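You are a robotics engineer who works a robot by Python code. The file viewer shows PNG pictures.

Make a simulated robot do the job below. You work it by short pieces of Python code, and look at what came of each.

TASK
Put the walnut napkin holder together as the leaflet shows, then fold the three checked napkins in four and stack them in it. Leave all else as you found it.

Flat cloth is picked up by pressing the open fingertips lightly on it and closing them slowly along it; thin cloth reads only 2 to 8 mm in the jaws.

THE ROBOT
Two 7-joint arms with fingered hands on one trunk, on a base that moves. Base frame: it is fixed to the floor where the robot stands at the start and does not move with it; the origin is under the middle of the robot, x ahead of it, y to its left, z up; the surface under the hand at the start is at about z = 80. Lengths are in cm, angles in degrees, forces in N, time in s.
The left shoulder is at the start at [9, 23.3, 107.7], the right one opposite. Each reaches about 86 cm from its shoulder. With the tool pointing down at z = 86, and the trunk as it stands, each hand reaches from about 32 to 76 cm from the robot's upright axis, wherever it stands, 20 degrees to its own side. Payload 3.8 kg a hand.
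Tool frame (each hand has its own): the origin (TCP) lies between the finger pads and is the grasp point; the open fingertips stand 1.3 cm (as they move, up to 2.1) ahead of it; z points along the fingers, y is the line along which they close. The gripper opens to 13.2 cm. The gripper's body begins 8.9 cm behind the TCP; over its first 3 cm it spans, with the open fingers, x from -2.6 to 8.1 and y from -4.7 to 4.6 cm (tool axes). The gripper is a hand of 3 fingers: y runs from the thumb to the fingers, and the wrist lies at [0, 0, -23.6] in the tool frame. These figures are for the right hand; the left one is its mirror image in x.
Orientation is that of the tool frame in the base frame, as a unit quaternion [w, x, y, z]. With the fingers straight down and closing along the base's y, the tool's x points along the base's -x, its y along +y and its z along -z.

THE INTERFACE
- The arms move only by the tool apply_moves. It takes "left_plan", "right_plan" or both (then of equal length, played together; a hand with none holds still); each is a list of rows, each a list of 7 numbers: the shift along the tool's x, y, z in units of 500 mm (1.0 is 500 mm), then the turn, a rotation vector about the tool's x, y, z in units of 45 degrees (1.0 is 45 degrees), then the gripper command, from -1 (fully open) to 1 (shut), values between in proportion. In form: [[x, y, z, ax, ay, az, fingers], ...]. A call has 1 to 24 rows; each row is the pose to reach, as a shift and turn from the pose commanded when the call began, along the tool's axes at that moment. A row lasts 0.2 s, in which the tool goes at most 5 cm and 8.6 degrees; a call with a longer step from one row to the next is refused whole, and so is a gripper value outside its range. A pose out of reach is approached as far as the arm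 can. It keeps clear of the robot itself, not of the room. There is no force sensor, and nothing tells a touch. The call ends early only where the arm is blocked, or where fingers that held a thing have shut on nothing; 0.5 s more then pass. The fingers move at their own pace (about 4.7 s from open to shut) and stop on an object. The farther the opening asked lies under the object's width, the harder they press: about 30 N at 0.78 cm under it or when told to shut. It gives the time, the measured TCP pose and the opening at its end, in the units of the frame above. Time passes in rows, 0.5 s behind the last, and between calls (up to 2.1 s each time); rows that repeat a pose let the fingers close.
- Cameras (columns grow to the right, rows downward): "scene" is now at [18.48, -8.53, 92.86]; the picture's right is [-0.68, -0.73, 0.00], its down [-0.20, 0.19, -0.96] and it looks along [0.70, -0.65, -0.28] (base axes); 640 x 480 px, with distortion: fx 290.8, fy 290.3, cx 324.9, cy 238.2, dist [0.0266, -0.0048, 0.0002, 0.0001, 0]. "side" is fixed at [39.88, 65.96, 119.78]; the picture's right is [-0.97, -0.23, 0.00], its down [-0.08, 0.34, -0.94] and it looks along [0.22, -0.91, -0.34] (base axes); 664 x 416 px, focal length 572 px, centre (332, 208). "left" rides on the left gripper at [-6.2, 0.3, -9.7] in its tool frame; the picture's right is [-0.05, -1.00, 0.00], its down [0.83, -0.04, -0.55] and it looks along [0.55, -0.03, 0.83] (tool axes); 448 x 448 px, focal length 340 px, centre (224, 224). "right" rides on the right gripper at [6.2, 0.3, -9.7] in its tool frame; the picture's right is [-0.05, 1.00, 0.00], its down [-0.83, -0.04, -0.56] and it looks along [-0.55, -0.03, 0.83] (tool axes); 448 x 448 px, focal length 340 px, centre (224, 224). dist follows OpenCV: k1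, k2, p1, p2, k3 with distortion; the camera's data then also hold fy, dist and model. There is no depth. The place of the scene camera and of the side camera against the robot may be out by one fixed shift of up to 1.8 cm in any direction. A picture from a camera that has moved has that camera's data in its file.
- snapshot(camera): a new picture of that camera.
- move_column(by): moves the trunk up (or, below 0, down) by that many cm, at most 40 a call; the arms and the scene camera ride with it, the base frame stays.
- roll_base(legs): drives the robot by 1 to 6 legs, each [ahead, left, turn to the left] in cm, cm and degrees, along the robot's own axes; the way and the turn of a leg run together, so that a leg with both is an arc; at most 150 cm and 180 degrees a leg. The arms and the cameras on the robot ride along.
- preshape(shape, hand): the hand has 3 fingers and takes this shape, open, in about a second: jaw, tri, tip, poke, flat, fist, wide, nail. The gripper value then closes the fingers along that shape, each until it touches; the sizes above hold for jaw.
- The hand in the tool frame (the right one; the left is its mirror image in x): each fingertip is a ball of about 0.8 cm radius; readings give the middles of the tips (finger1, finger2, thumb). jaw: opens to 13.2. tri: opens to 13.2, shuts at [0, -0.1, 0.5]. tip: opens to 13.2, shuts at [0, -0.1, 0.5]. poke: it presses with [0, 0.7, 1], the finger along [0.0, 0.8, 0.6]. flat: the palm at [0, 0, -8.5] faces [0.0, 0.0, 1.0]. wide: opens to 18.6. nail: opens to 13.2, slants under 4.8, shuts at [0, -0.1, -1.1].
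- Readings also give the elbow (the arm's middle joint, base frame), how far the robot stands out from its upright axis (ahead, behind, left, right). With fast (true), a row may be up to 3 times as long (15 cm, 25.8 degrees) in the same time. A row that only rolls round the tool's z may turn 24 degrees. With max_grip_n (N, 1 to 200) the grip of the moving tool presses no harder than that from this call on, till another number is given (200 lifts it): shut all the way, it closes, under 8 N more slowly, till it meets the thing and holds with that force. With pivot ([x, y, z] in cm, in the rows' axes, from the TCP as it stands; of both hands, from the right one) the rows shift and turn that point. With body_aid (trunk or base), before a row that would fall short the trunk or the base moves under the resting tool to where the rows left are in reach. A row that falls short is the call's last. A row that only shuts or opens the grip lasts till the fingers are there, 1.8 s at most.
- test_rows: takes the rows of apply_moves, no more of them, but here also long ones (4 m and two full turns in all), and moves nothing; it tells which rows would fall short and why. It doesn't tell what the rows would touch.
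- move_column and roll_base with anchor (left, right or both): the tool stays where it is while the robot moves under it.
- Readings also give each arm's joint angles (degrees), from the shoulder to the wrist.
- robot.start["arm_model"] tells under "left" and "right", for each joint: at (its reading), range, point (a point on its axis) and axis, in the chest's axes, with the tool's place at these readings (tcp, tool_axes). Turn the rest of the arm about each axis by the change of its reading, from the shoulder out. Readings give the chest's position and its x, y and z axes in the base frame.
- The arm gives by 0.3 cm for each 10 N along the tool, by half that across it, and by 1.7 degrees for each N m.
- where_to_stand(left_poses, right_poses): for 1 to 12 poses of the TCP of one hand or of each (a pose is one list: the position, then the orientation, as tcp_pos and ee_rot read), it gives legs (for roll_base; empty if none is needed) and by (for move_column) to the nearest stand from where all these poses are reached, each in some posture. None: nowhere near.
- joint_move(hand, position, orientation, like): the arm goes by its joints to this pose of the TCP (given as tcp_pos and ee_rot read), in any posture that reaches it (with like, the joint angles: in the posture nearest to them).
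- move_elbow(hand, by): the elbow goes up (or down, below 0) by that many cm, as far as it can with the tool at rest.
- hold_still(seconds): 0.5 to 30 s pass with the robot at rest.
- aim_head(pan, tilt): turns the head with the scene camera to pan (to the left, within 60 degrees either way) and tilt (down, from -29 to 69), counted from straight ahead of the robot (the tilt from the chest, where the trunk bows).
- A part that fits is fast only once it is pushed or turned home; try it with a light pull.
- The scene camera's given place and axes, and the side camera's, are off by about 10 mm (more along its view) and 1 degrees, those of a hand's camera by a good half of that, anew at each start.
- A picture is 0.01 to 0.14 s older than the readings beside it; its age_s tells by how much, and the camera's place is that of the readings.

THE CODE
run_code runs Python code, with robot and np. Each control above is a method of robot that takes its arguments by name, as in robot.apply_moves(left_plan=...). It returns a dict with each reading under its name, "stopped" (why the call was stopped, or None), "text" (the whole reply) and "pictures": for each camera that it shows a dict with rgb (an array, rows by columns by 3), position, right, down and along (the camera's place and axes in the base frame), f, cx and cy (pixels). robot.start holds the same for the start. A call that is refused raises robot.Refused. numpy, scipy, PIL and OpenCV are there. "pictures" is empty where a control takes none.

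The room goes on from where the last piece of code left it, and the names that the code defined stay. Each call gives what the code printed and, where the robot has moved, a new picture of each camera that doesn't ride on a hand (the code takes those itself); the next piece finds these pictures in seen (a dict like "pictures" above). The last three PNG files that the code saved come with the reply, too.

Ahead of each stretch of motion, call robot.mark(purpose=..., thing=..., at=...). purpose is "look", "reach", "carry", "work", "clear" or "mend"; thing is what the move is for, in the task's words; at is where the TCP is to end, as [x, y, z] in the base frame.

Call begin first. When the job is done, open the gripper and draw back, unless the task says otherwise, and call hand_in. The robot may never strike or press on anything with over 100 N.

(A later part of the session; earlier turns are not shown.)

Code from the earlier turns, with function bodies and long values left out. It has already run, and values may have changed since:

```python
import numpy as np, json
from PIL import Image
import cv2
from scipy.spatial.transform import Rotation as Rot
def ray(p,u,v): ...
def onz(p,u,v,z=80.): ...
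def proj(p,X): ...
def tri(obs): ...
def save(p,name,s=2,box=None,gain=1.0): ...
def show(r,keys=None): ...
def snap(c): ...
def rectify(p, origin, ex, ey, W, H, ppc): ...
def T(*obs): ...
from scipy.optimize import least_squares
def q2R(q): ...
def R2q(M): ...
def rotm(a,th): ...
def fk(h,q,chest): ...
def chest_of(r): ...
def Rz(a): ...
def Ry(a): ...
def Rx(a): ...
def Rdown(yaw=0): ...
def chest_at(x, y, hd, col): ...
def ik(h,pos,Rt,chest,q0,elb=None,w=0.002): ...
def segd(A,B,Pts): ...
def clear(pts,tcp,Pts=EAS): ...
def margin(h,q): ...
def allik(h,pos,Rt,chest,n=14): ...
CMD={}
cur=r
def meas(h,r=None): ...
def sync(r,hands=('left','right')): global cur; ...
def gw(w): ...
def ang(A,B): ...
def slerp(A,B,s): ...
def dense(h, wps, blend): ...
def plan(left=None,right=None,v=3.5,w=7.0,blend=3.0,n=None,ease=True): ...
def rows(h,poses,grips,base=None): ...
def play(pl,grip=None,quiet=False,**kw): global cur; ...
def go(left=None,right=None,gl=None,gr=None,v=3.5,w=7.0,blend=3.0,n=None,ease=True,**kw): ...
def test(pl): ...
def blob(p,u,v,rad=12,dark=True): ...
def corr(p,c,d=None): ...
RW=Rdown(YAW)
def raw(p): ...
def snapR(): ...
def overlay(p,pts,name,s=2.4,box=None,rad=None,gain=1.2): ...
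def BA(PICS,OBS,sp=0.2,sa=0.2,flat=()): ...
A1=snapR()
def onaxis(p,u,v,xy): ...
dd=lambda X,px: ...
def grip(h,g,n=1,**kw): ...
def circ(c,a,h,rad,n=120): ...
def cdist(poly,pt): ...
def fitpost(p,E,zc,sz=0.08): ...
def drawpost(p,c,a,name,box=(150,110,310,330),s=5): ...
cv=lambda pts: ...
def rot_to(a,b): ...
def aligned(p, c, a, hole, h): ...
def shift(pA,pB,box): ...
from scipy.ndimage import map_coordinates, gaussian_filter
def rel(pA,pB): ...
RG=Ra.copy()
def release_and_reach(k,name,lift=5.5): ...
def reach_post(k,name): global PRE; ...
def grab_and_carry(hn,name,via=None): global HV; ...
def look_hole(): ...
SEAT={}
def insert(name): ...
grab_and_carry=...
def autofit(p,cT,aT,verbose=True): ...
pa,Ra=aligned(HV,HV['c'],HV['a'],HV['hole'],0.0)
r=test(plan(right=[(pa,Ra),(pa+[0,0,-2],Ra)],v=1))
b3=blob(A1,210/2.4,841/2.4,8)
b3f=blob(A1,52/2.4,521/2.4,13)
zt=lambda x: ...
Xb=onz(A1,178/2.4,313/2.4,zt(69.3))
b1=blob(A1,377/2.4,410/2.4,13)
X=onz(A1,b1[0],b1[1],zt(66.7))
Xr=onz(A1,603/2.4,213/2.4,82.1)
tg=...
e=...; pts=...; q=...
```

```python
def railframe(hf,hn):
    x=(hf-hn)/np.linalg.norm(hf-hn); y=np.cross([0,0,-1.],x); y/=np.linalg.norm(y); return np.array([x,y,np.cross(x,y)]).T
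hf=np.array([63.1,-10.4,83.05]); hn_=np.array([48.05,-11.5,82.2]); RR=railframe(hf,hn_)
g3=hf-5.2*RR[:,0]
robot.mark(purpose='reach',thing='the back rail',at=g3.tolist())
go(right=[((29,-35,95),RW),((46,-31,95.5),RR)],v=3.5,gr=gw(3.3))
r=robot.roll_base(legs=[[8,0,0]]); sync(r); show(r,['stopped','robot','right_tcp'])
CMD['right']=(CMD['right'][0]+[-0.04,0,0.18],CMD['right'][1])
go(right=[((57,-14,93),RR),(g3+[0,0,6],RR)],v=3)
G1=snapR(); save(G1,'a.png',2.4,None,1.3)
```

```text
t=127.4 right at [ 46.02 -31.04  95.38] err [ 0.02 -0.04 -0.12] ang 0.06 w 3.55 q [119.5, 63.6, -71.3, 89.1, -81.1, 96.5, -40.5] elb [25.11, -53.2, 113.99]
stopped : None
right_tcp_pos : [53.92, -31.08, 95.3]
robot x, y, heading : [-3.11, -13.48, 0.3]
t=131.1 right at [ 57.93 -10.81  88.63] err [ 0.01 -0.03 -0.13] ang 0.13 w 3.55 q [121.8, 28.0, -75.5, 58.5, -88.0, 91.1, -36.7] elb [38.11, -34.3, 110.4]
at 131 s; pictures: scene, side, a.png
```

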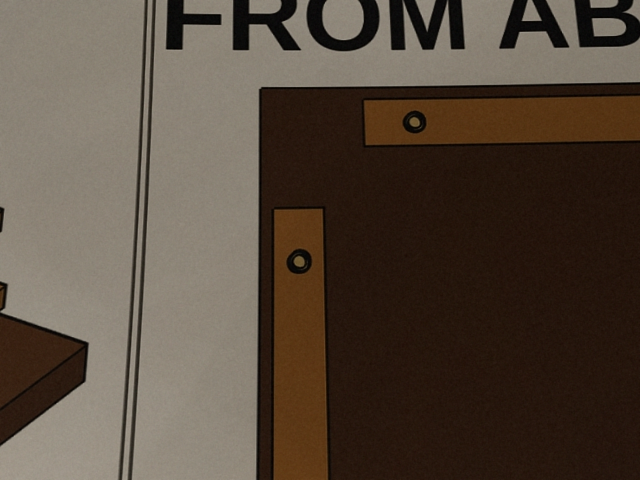

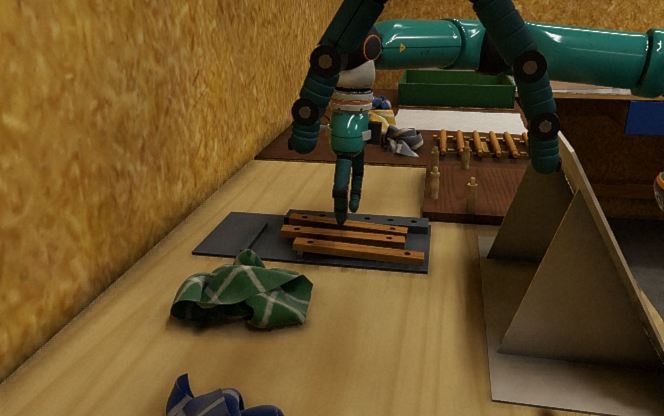

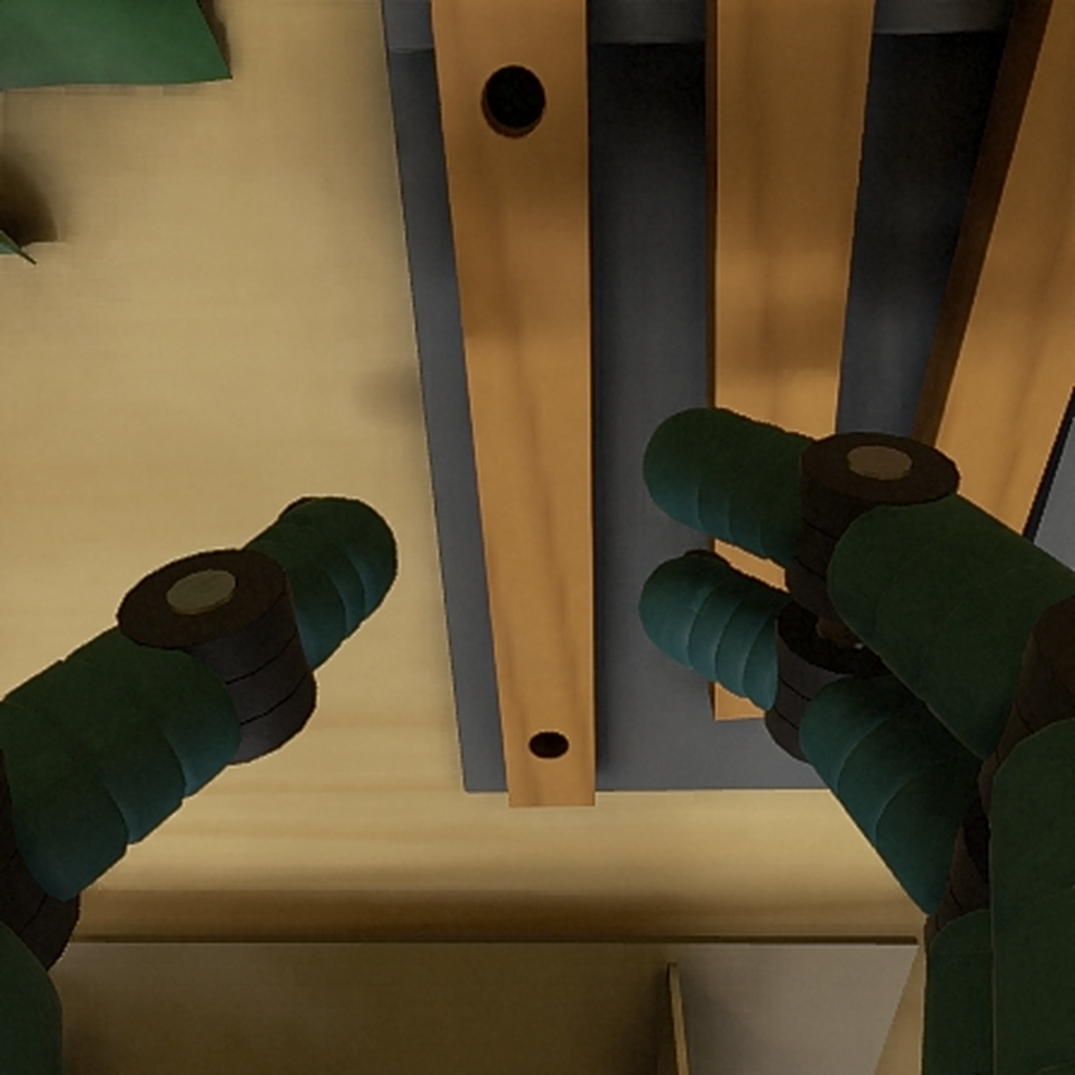

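```python
RWID=2.38; SP=15.06
def railmodel(c,M):
    # c: centre of the camera-side hole on the top face; M: rail axes (x along, toward the camera side; z down)
    t=np.linspace(0,2*np.pi,41); ci=np.c_[np.cos(t),np.sin(t),0*t]*0.5
    d=dict(h1=ci,h2=ci+[-SP,0,0],eL=np.c_[np.linspace(2.5,-SP-2.5,41),np.full(41,-RWID/2),np.zeros(41)],eR=np.c_[np.linspace(2.5,-SP-2.5,41),np.full(41,RWID/2),np.zeros(41)],end=np.c_[np.full(9,-SP-2.52),np.linspace(-0.95,0.95,9),np.zeros(9)])
    return {k:c+v@M.T for k,v in d.items()}
def ldist(poly,pt):
    a,b=poly[0],poly[-1]; d=(b-a)/np.linalg.norm(b-a); return (pt-a)[0]*d[1]-(pt-a)[1]*d[0]
def fitrail(p,E,c0,M0,name='b.png'):
    def un(x): return c0+x[:3],M0@Rot.from_rotvec(x[3:6]).as_matrix()
    def f(x):
        m=railmodel(*un(x)); e=[]
        for k,pts in E.items():
            if k=='c1': e+=list((proj(p,m['h1'][:-1].mean(0))[0]-pts[0])/0.3); continue
            if k=='c2': e+=list((proj(p,m['h2'][:-1].mean(0))[0]-pts[0])/0.3); continue
            poly=proj(p,m[k]); e+=[(cdist if k[0]=='h' else ldist)(poly,np.array(q))/0.5 for q in pts]
        return np.r_[e,x[:3]/2,x[3:]/0.1]
    s=least_squares(f,np.zeros(6),loss='soft_l1'); c,M=un(s.x); tp,tR=p['tcp']
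    print('rail h1',c,'h2',c-SP*M[:,0],'in tool',tR.T@(c-tp),'rot in tool',np.degrees(Rot.from_matrix(tR.T@M).as_rotvec()),'rms',round(0.5*np.sqrt((s.fun**2).mean()),2))
    if name:
        im=cv2.resize(np.clip(255*(p['rgb']/255.)**(1/1.4),0,255).astype(np.uint8),None,fx=2.8,fy=2.8,interpolation=cv2.INTER_CUBIC)
        for k,v in railmodel(c,M).items(): cv2.polylines(im,[(proj(p,v)*2.8).astype(np.int32)],False,(0,255,255),1)
        Image.fromarray(im).save(name)
    return c,M
def railedges(p,c,M,rad=2.5,skip=(-7.5,-3)):
    im=np.stack([gaussian_filter(np.log(p['rgb'][...,k].astype(float)+12),0.6) for k in range(3)],-1)
    samp=lambda q:np.stack([map_coordinates(im[...,k],[q[...,1]-0.5,q[...,0]-0.5],order=1,mode='nearest') for k in range(3)],-1)
    E={}
    for k,v in railmodel(c,M).items():
        q=proj(p,v); tn=np.gradient(q,axis=0); n=np.c_[tn[:,1],-tn[:,0]]; n/=np.linalg.norm(n,axis=1)[:,None]
        ok=(q>4).all(1)&(q<444).all(1); s=(v-c)@M[:,0]
        if k in('eL','eR'): ok&=((s<skip[0])|(s>skip[1]))&(s>-SP-2.2)
        if k[0]=='h': ok&=np.arange(len(q))%2==0
        t=np.arange(-rad,rad+.01,0.2); Q=q[:,None]+t[None,:,None]*n[:,None]
        g=np.linalg.norm(samp(Q+0.6*n[:,None])-samp(Q-0.6*n[:,None]),axis=2); ok&=g.max(1)>0.08
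        E[k]=Q[np.arange(len(q)),g.argmax(1)][ok]
    return E
sc=lambda pts,s=2.4:[np.array(q,float)/s for q in pts]
E=dict(c1=sc([(513,101)]),c2=sc([(548,744)]),eL=sc([(431,0),(510,804)]),eR=sc([(586,0),(595,804)]),end=sc([(515,805),(590,805)]))
c,M=fitrail(G1,E,hf,RR,None)
c,M=fitrail(G1,railedges(G1,c,M,1.5),c,M)
```

```text
rail h1 [ 63.34 -10.46  83.22] h2 [ 48.35 -11.57  82.27] in tool [5.11 0.03 5.7 ] rot in tool [-1.79  0.42 -0.09] rms 0.2
rail h1 [ 63.32 -10.47  83.39] h2 [ 48.34 -11.59  82.33] in tool [5.1  0.03 5.53] rot in tool [-0.55  0.82 -0.13] rms 0.29
at 131 s; pictures: b.png
```

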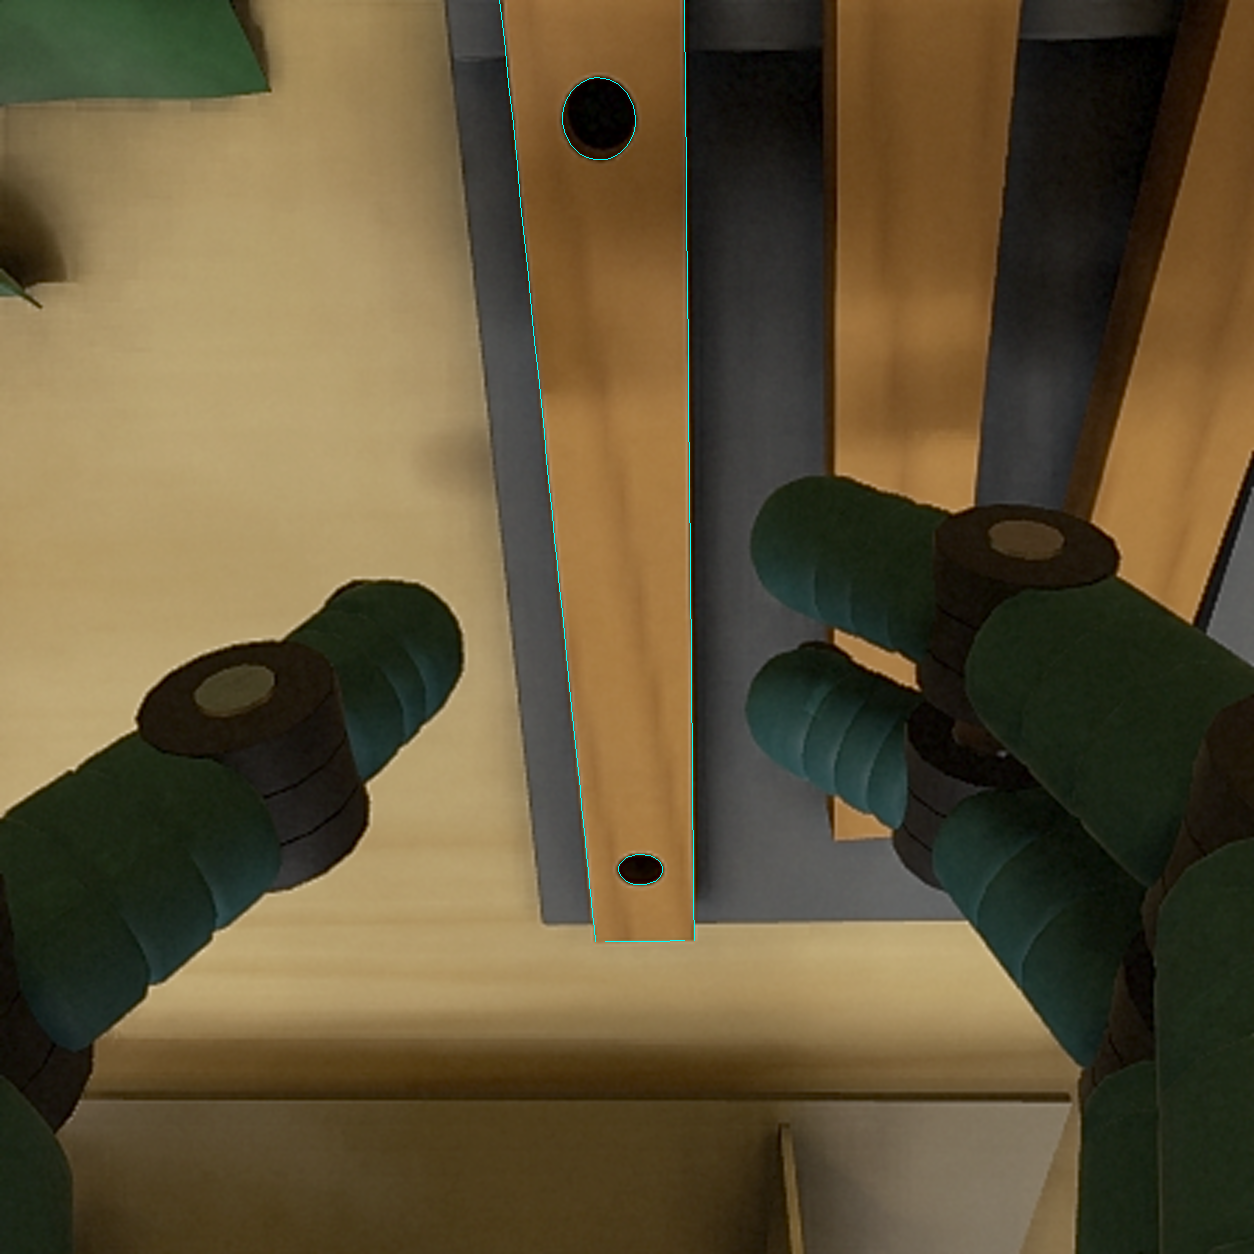

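```python
RWID=2.4
p0,Rr=CMD['right']; tgt=p0+Rr@np.array([0.0,-0.05,5.8])
robot.mark(purpose='reach',thing='the back rail',at=tgt.tolist())
pl=plan(right=[(tgt,Rr)],v=1.6); N=len(pl['right']); pl['right']+=[pl['right'][-1]]
r=play(pl,{'right':[gw(3.15)]*N+[1.0]}); print(r['right_fingertips'])
G2=snapR()
robot.mark(purpose='carry',thing='the back rail',at=[47.2,-47,88])
if 1.8<r['right_gripper_width']<2.7:
    r=go(right=[(tgt+[0,0,4],Rr)],v=1.2); print(r['right_fingertips'])
G3=snapR(); save(np.hstack([G2['rgb'],G3['rgb']]),'a.png',2,None,1.3)
```

```text
t=133.7 right at [ 58.27 -10.71  82.82] err [ 0.03 -0.01 -0.15] ang 0.11 w 1.93 q [117.0, 26.4, -77.5, 58.1, -90.7, 86.1, -36.8] elb [38.29, -34.19, 107.41]
[[1.2, 1.68, 0.52], [-1.26, 1.65, 0.52], [0.03, -1.73, 0.28]]
t=135.1 right at [ 58.23 -10.7   86.91] err [-0.01  0.   -0.06] ang 0.22 w 1.93 q [120.4, 27.3, -76.0, 57.9, -88.9, 89.5, -37.0] elb [38.21, -34.21, 109.5]
[[1.2, 1.68, 0.52], [-1.26, 1.65, 0.52], [0.03, -1.73, 0.28]]
at 135 s; pictures: scene, side, a.png
```

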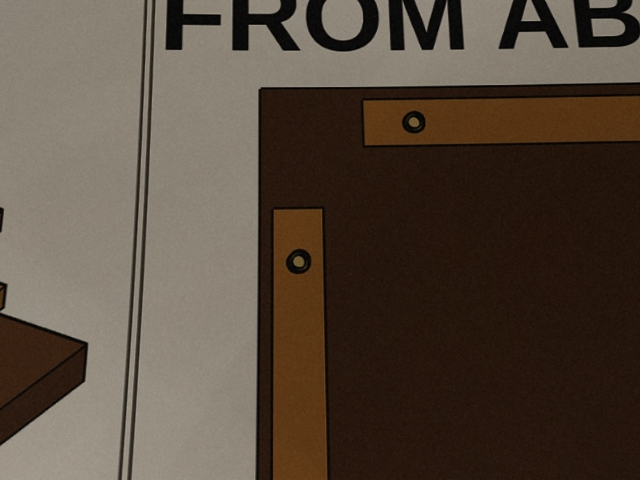

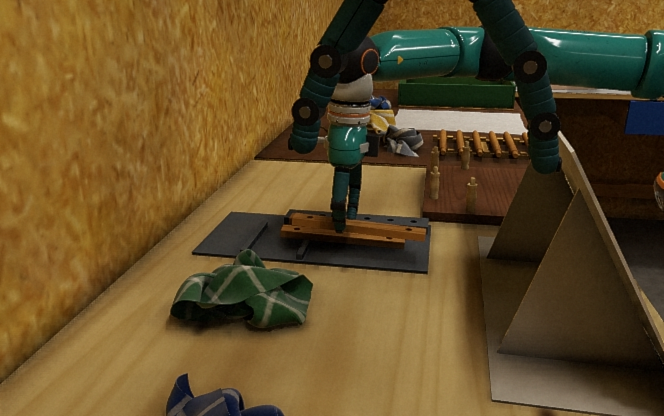

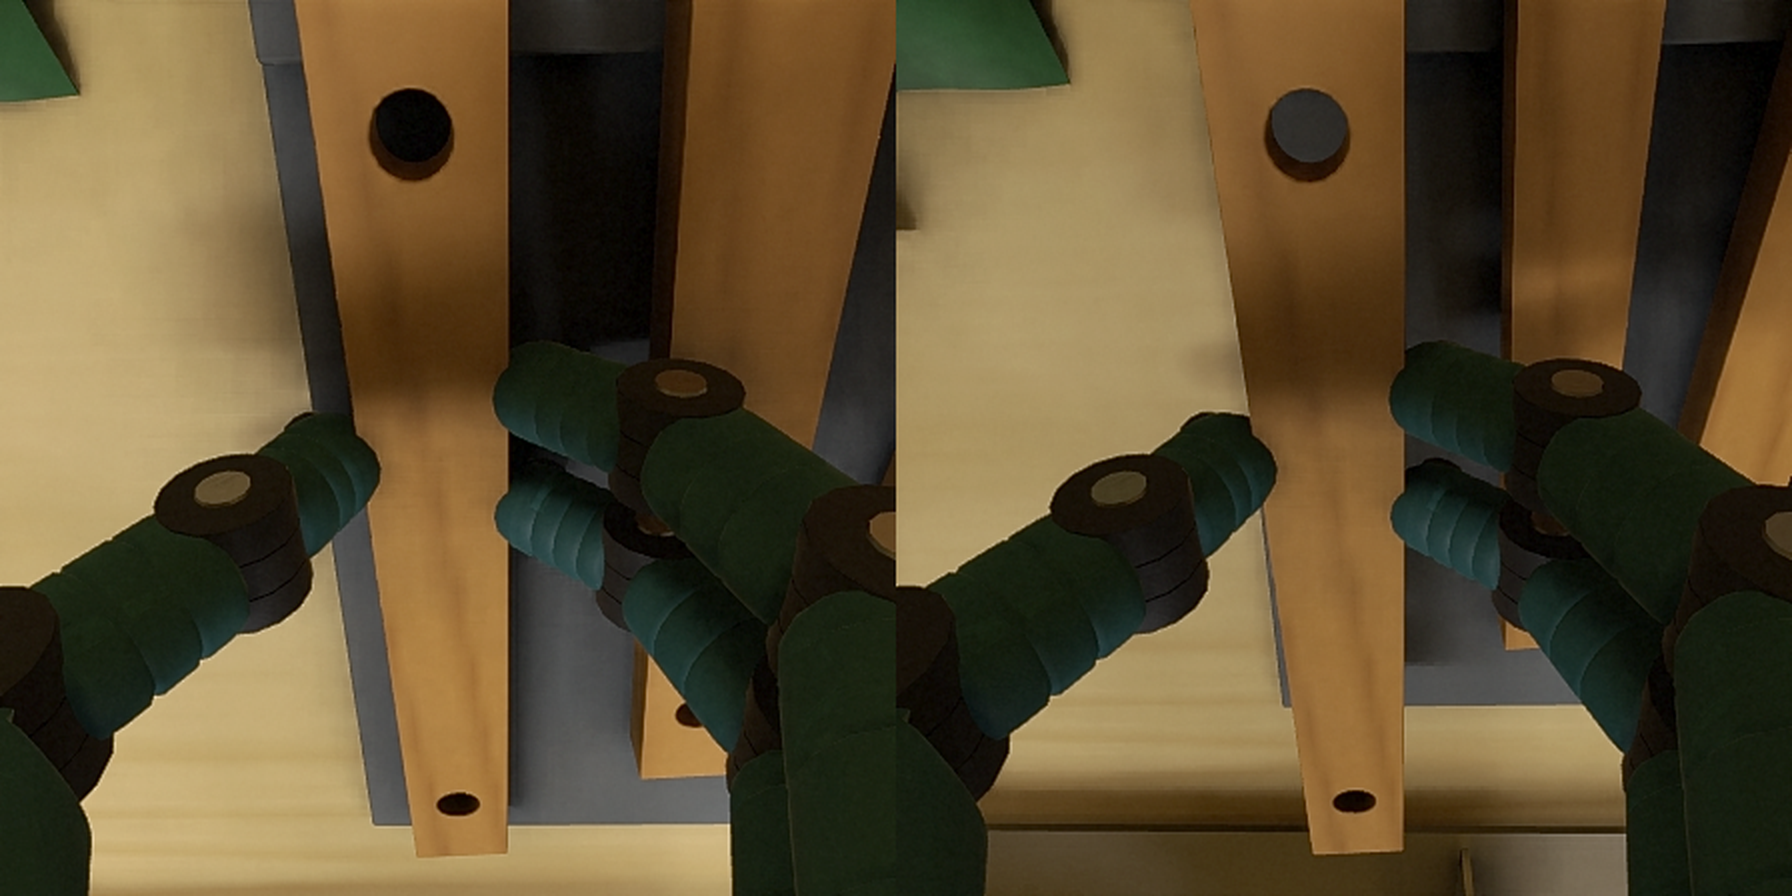

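```python
tp,tR=G3['tcp']
E=dict(c1=sc([(411.5,134)],2),c2=sc([(458,801)],2),eL=sc([(294,0),(416,853)],2),eR=sc([(508,0),(508,850)],2),end=sc([(420,855),(505,852)],2))
c,M=fitrail(G3,E,tp+tR@np.array([5.1,0,-0.15]),tR,None)
c,M=fitrail(G3,railedges(G3,c,M,1.5),c,M,'b.png')
RcT=tR.T@(c-tp); RMT=tR.T@M
def railpose(pegA,pegB,h,lat=0.0):
    # measured-TCP pose that puts the rail level, its underside h above the peg tips, holes over the pegs
    M=railframe(np.r_[pegA[:2],0],np.r_[pegB[:2],0]); mid=(pegA+pegB)/2
    c=mid+M[:,0]*SP/2+M[:,1]*lat+[0,0,h+1.2]; Rt=M@RMT.T
    return c-Rt@RcT,Rt
PEG={k:v+[0,0,6.2] for k,v in SEAT.items()}
ph,Rh=railpose(PEG['BR'],PEG['BL'],1.6,-2.4); print(ph,Rh[:,1])
p0,Rr=CMD['right']
pl=plan(right=[(p0+[0,-3,6],Rr),((55,-32,95),slerp(Rr,Rh,0.5)),(ph+[1,0,3],Rh),(ph+[0,0,0.15],Rh)],v=3.2,w=6.5)
r=test(pl)
if 'every row' in r['text']:
    r=play(pl); G4=snapR(); overlay(G4,[PEG['BR'],PEG['BL']],'a.png',2.8,None,0.32,1.4)
```

```text
rail h1 [ 63.28 -10.34  87.26] h2 [ 48.29 -11.46  86.36] in tool [ 5.08  0.   -0.05] rot in tool [ 1.24 -0.01 -0.18] rms 0.21
rail h1 [ 63.28 -10.34  87.37] h2 [ 48.3  -11.48  86.38] in tool [ 5.09  0.   -0.16] rot in tool [ 1.68  0.33 -0.22] rms 0.48
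[ 49.61 -47.2   91.12] [-1.   -0.06  0.03]
every row is in reach
right fingertips at the last pose, as now bent (base frame): [[48.0, -48.5, 90.7], [47.8, -46.1, 90.7], [51.3, -47.1, 90.8]]
t=139.1 right at [ 49.6  -47.21  91.13] err [-0.01 -0.01 -0.14] ang 0.08 w 1.9 q [112.0, 85.6, -75.7, 95.3, -77.2, 92.4, 32.6] elb [24.49, -62.49, 113.49]
at 139 s; pictures: scene, side, b.png, a.png
```

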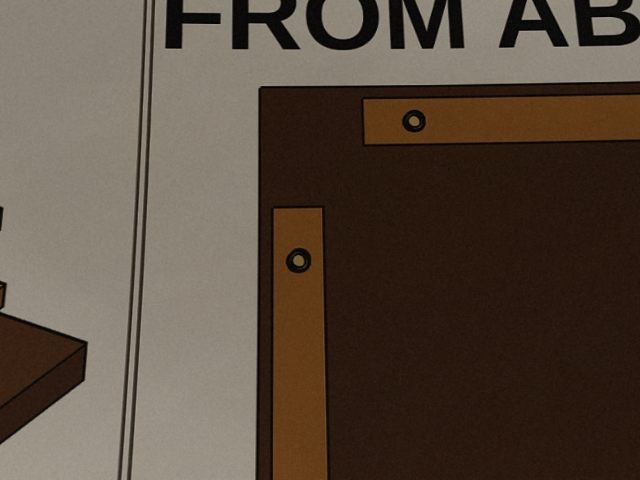

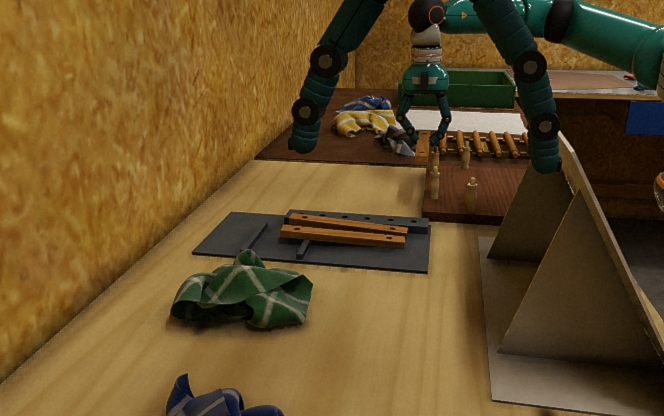

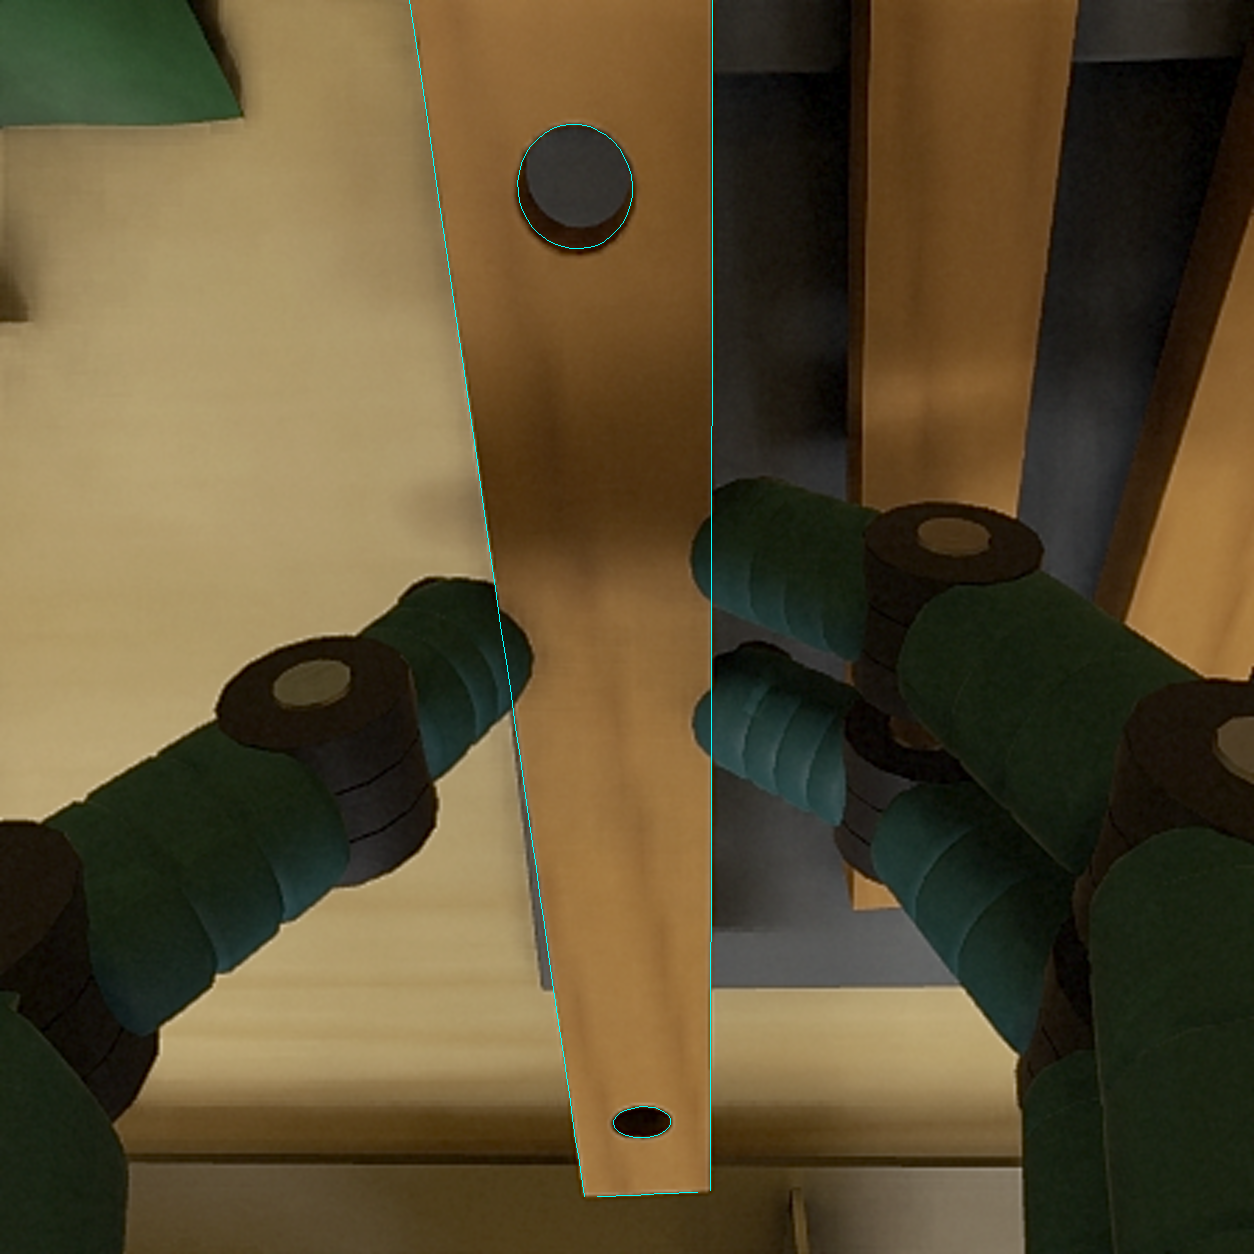

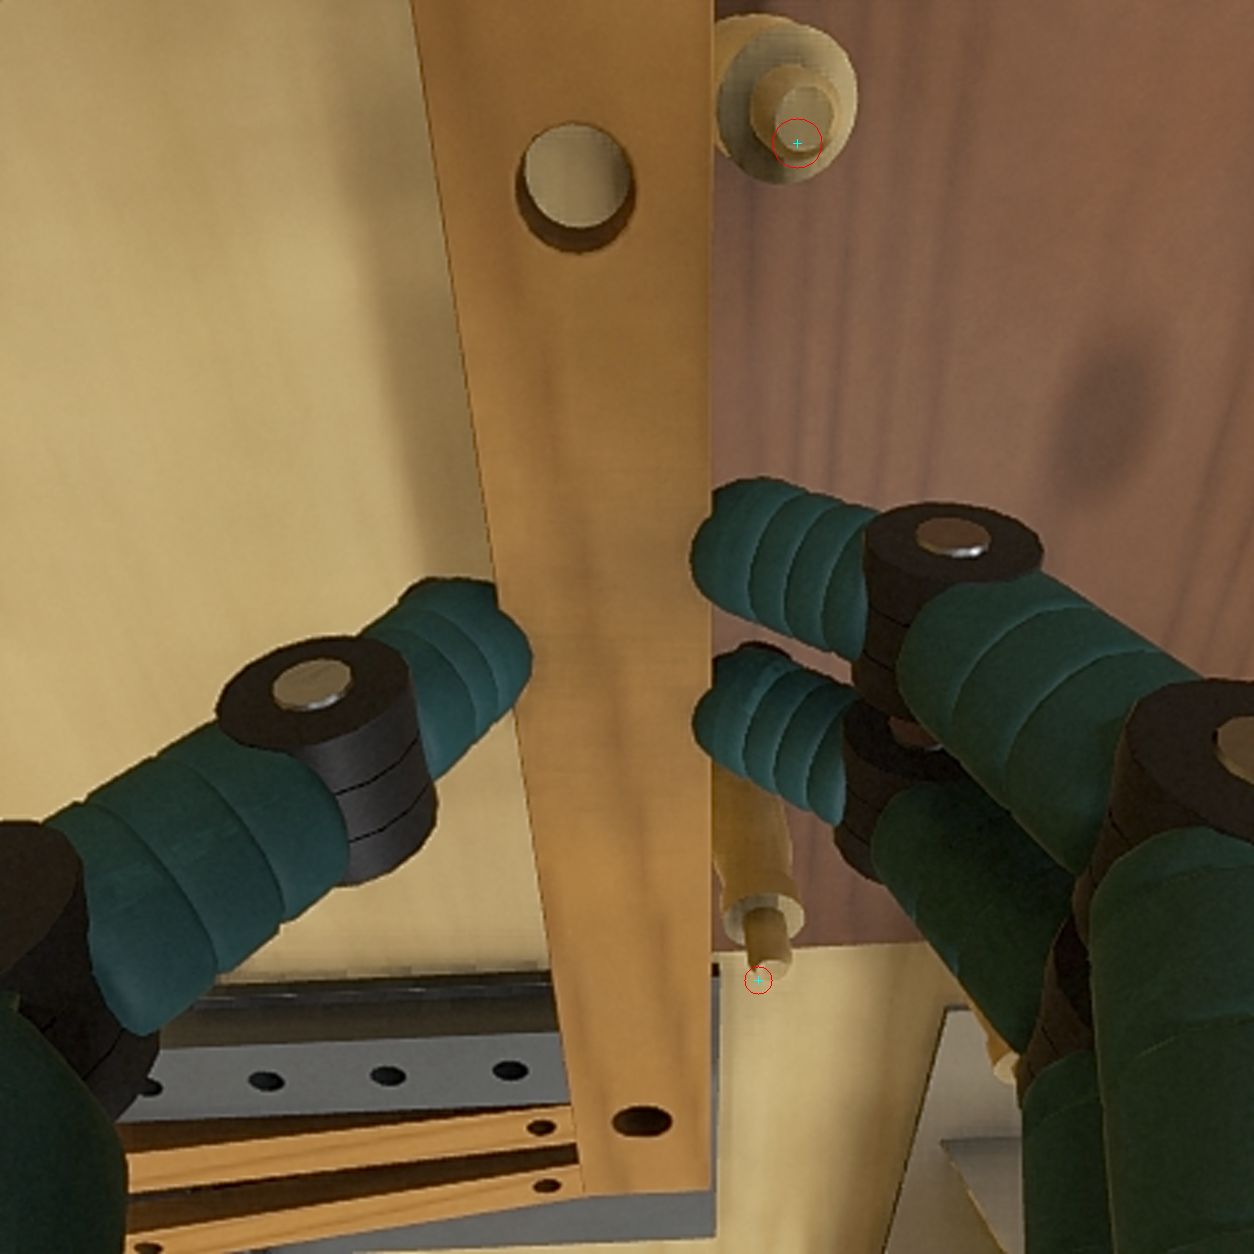

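```python
from scipy.optimize import brentq
def pegs(p,uvA,uvB):
    f=lambda z:np.linalg.norm(onz(p,*uvA,z)-onz(p,*uvB,z))-SP
    z=brentq(f,86,91); A,B=onz(p,*uvA,z),onz(p,*uvB,z); print('pegs',A,B); return A,B
save(G4,'b.png',8,(255,320,300,365),1.5)
pA,pB=pegs(G4,(804/2.8,118/2.8),(772/2.8,969/2.8))
RcT=np.array([5.085,0,-0.1]); RMT=Rot.from_rotvec(np.radians([1.5,0.17,-0.2])).as_matrix()
def railcmd(p,h):
    pm,Rm=railpose(pA,pB,h); tp,tR=p['tcp']; return pm+(p['cmd'][0]-tp),Rm@tR.T@p['cmd'][1]
G4['cmd']=CMD['right']; pr,Rr=railcmd(G4,0.0); print(pr)
r=go(right=[(pr+[0,0,1.3],Rr),(pr+[0,0,0.3],Rr)],v=0.9,w=2,blend=0.4)
G5=snapR(); save(G5,'a.png',2.8,None,1.4); save(snap('side'),'c.png',10,(400,120,480,210),1.5)
```

```text
pegs [ 47.46 -52.64  88.33] [ 46.29 -37.63  88.33]
[ 47.09 -47.57  89.58]
t=140.6 right at [ 47.14 -47.58  89.75] err [ 0.05 -0.01 -0.13] ang 0.33 w 1.9 q [109.6, 89.6, -75.5, 101.9, -77.2, 89.9, 34.1] elb [22.6, -63.71, 113.41]
at 141 s; pictures: scene, side, b.png, a.png, c.png
```

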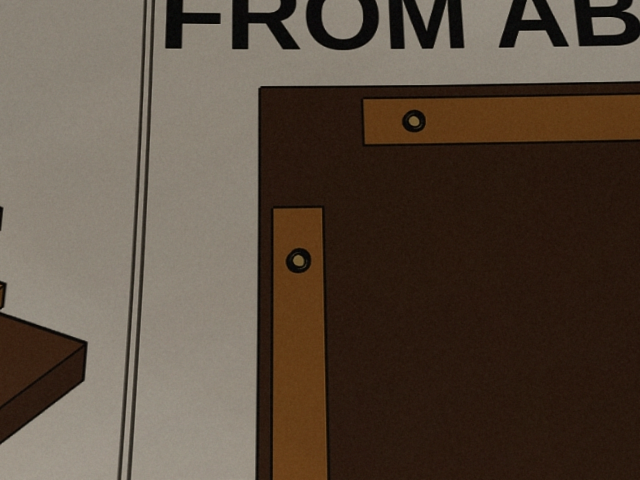

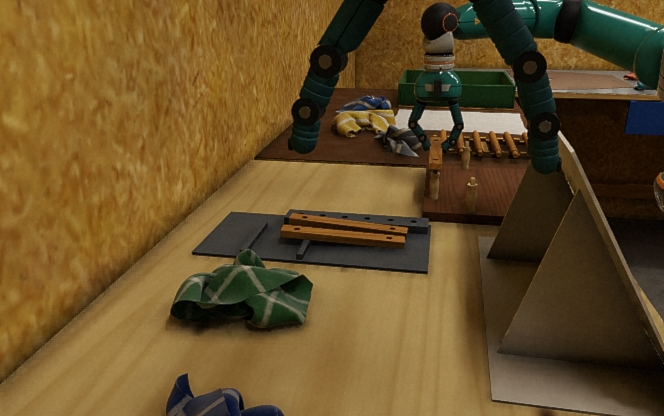

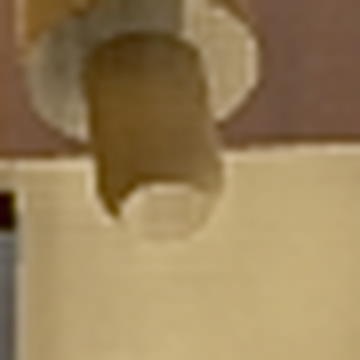

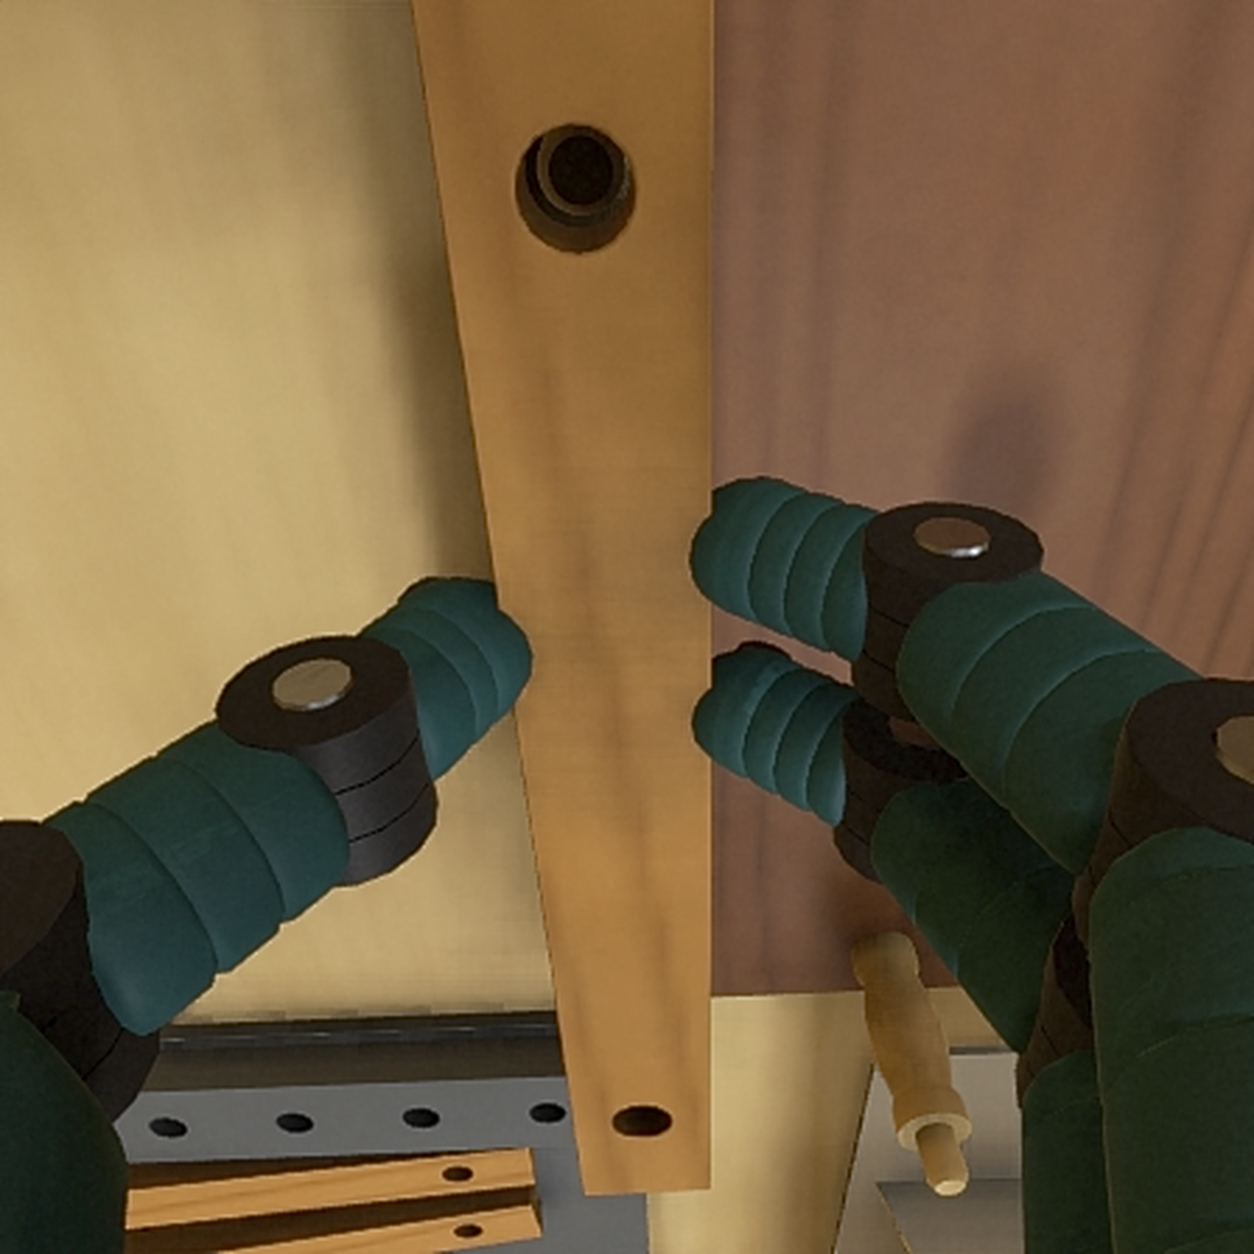

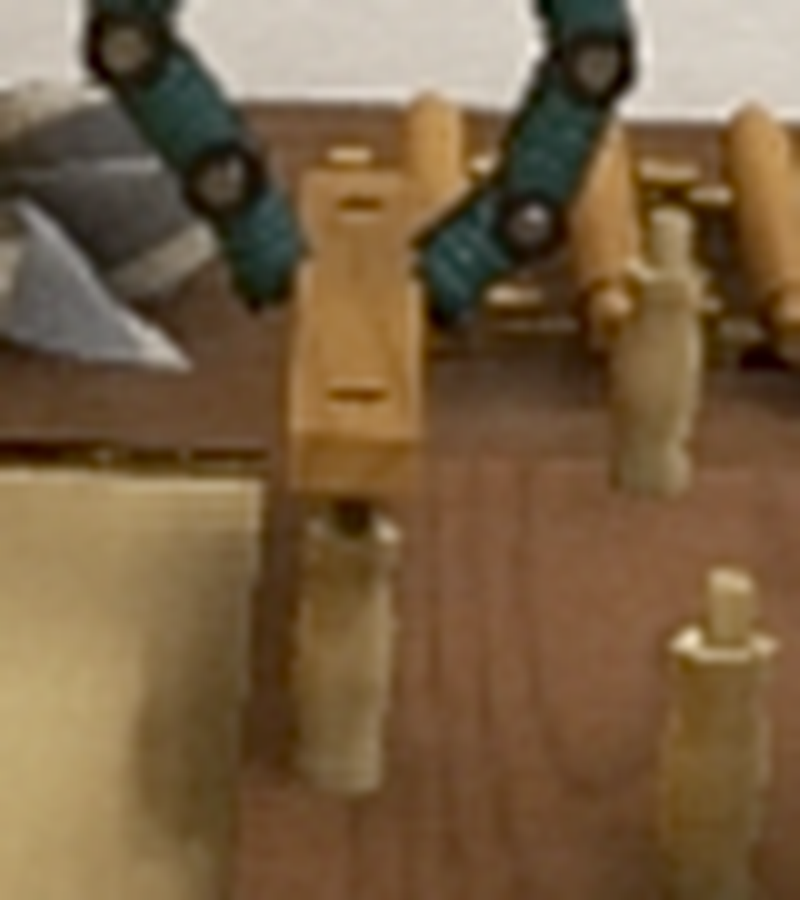

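```python
def railseat(name):
    robot.mark(purpose='work',thing=name,at=(pr+[0,0,-1.3]).tolist())
    r=go(right=[(pr+[0,0,-0.65],Rr)],v=0.3,ease=False)
    e=meas('right')[0]-CMD['right'][0]
    if e[2]>0.08 or ang(meas('right')[1],Rr)>1: print('on the tips?'); return False
    r=go(right=[(pr+[0,0,-2.0],Rr)],v=0.35,ease=False); return True
pr=pr+[-0.04,0,0]
ok=railseat('the back rail')
G6=snapR(); save(G6,'a.png',2.8,None,1.6); save(snap('side'),'c.png',10,(400,120,480,210),1.5)
```

```text
t=141.7 right at [ 47.14 -47.58  88.77] err [ 0.09 -0.01 -0.16] ang 0.33 w 1.93 q [108.6, 89.5, -75.8, 102.2, -77.8, 88.6, 34.1] elb [22.61, -63.78, 113.11]
t=142.7 right at [ 47.1  -47.55  88.22] err [0.05 0.02 0.64] ang 0.41 w 1.98 q [107.7, 89.5, -75.7, 102.5, -78.3, 87.6, 34.3] elb [22.6, -63.89, 113.0]
at 143 s; pictures: scene, side, a.png, c.png
```

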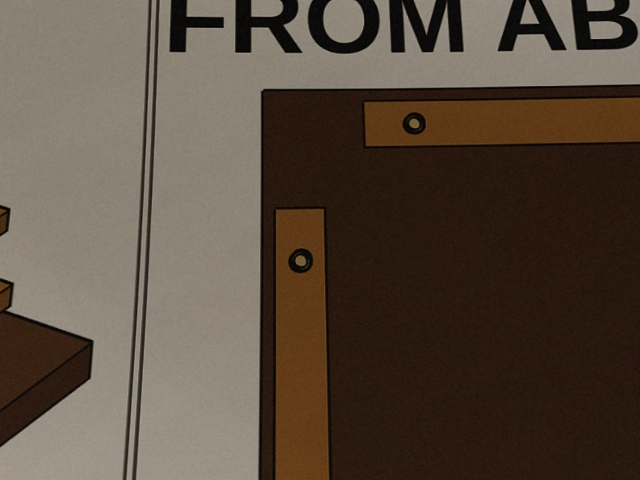

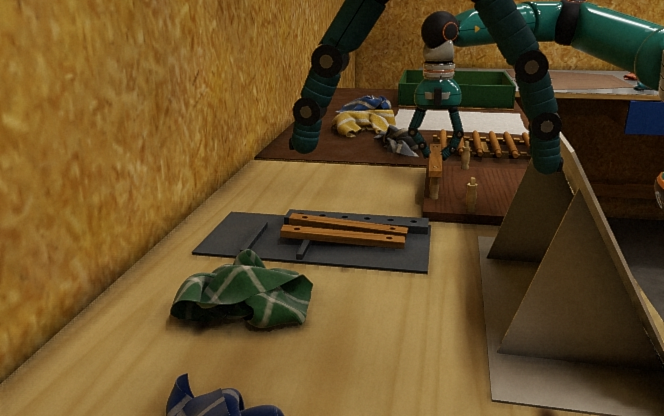

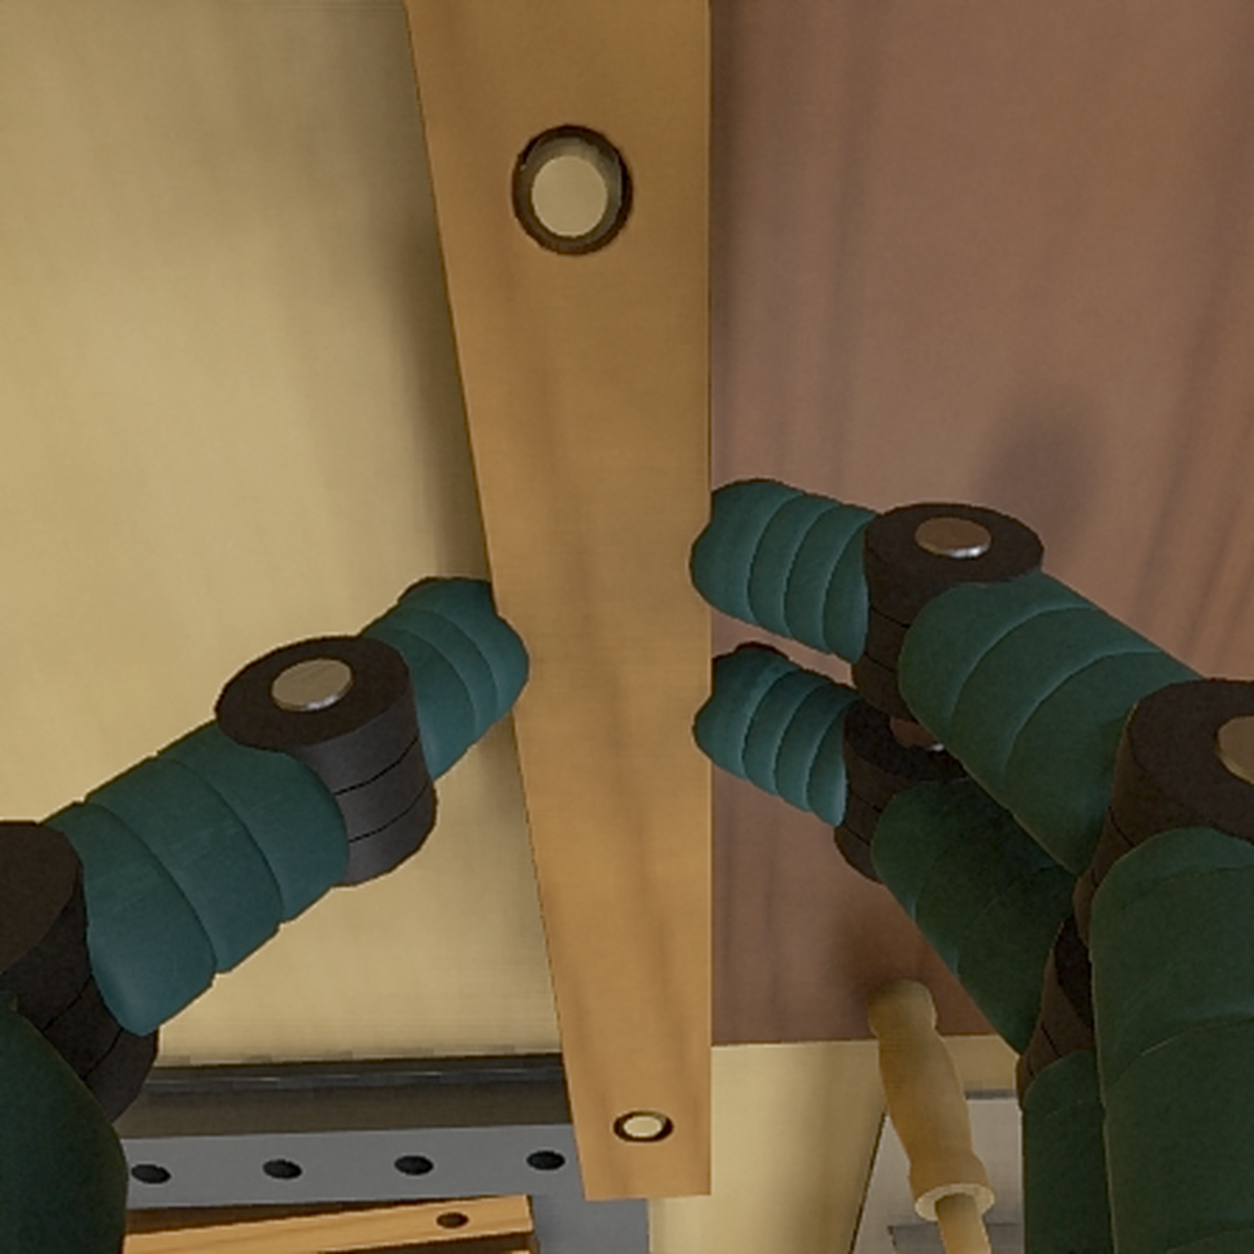

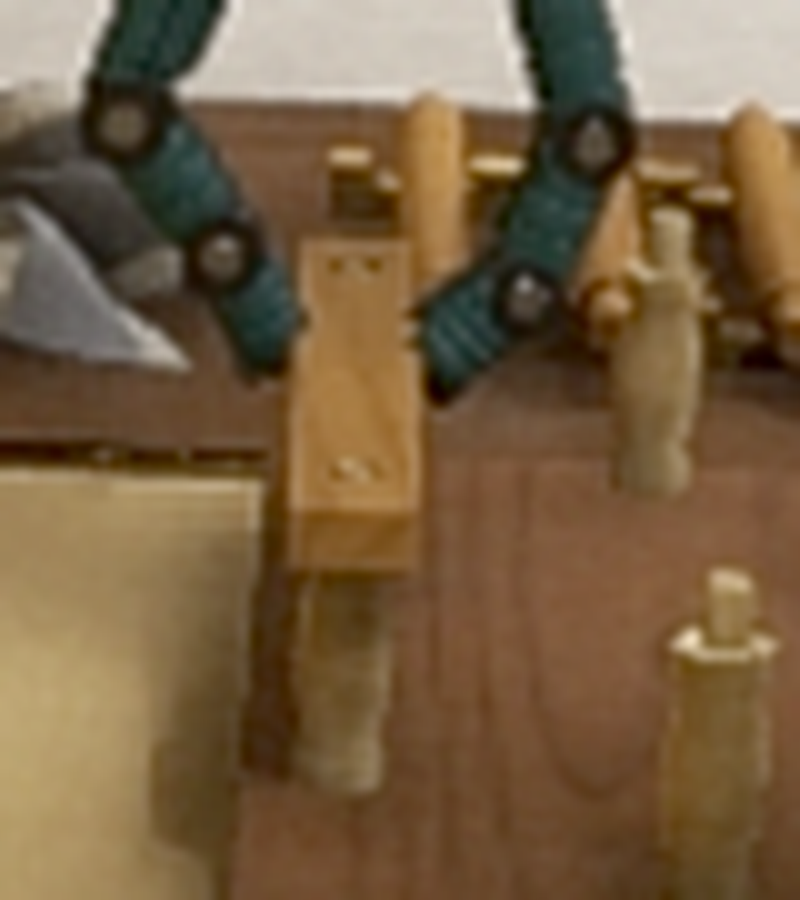

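```python
r=go(right=[(pr+[0,0,-0.95],Rr)],v=0.35,ease=False)
G7=snapR(); save(np.hstack([G6['rgb'],G7['rgb']]),'a.png',2,None,1.5)
```

```text
t=143.7 right at [ 47.08 -47.54  88.46] err [ 0.03  0.03 -0.17] ang 0.41 w 1.95 q [108.0, 89.5, -75.5, 102.5, -78.0, 88.3, 34.3] elb [22.61, -63.8, 112.99]
at 144 s; pictures: scene, side, a.png
```

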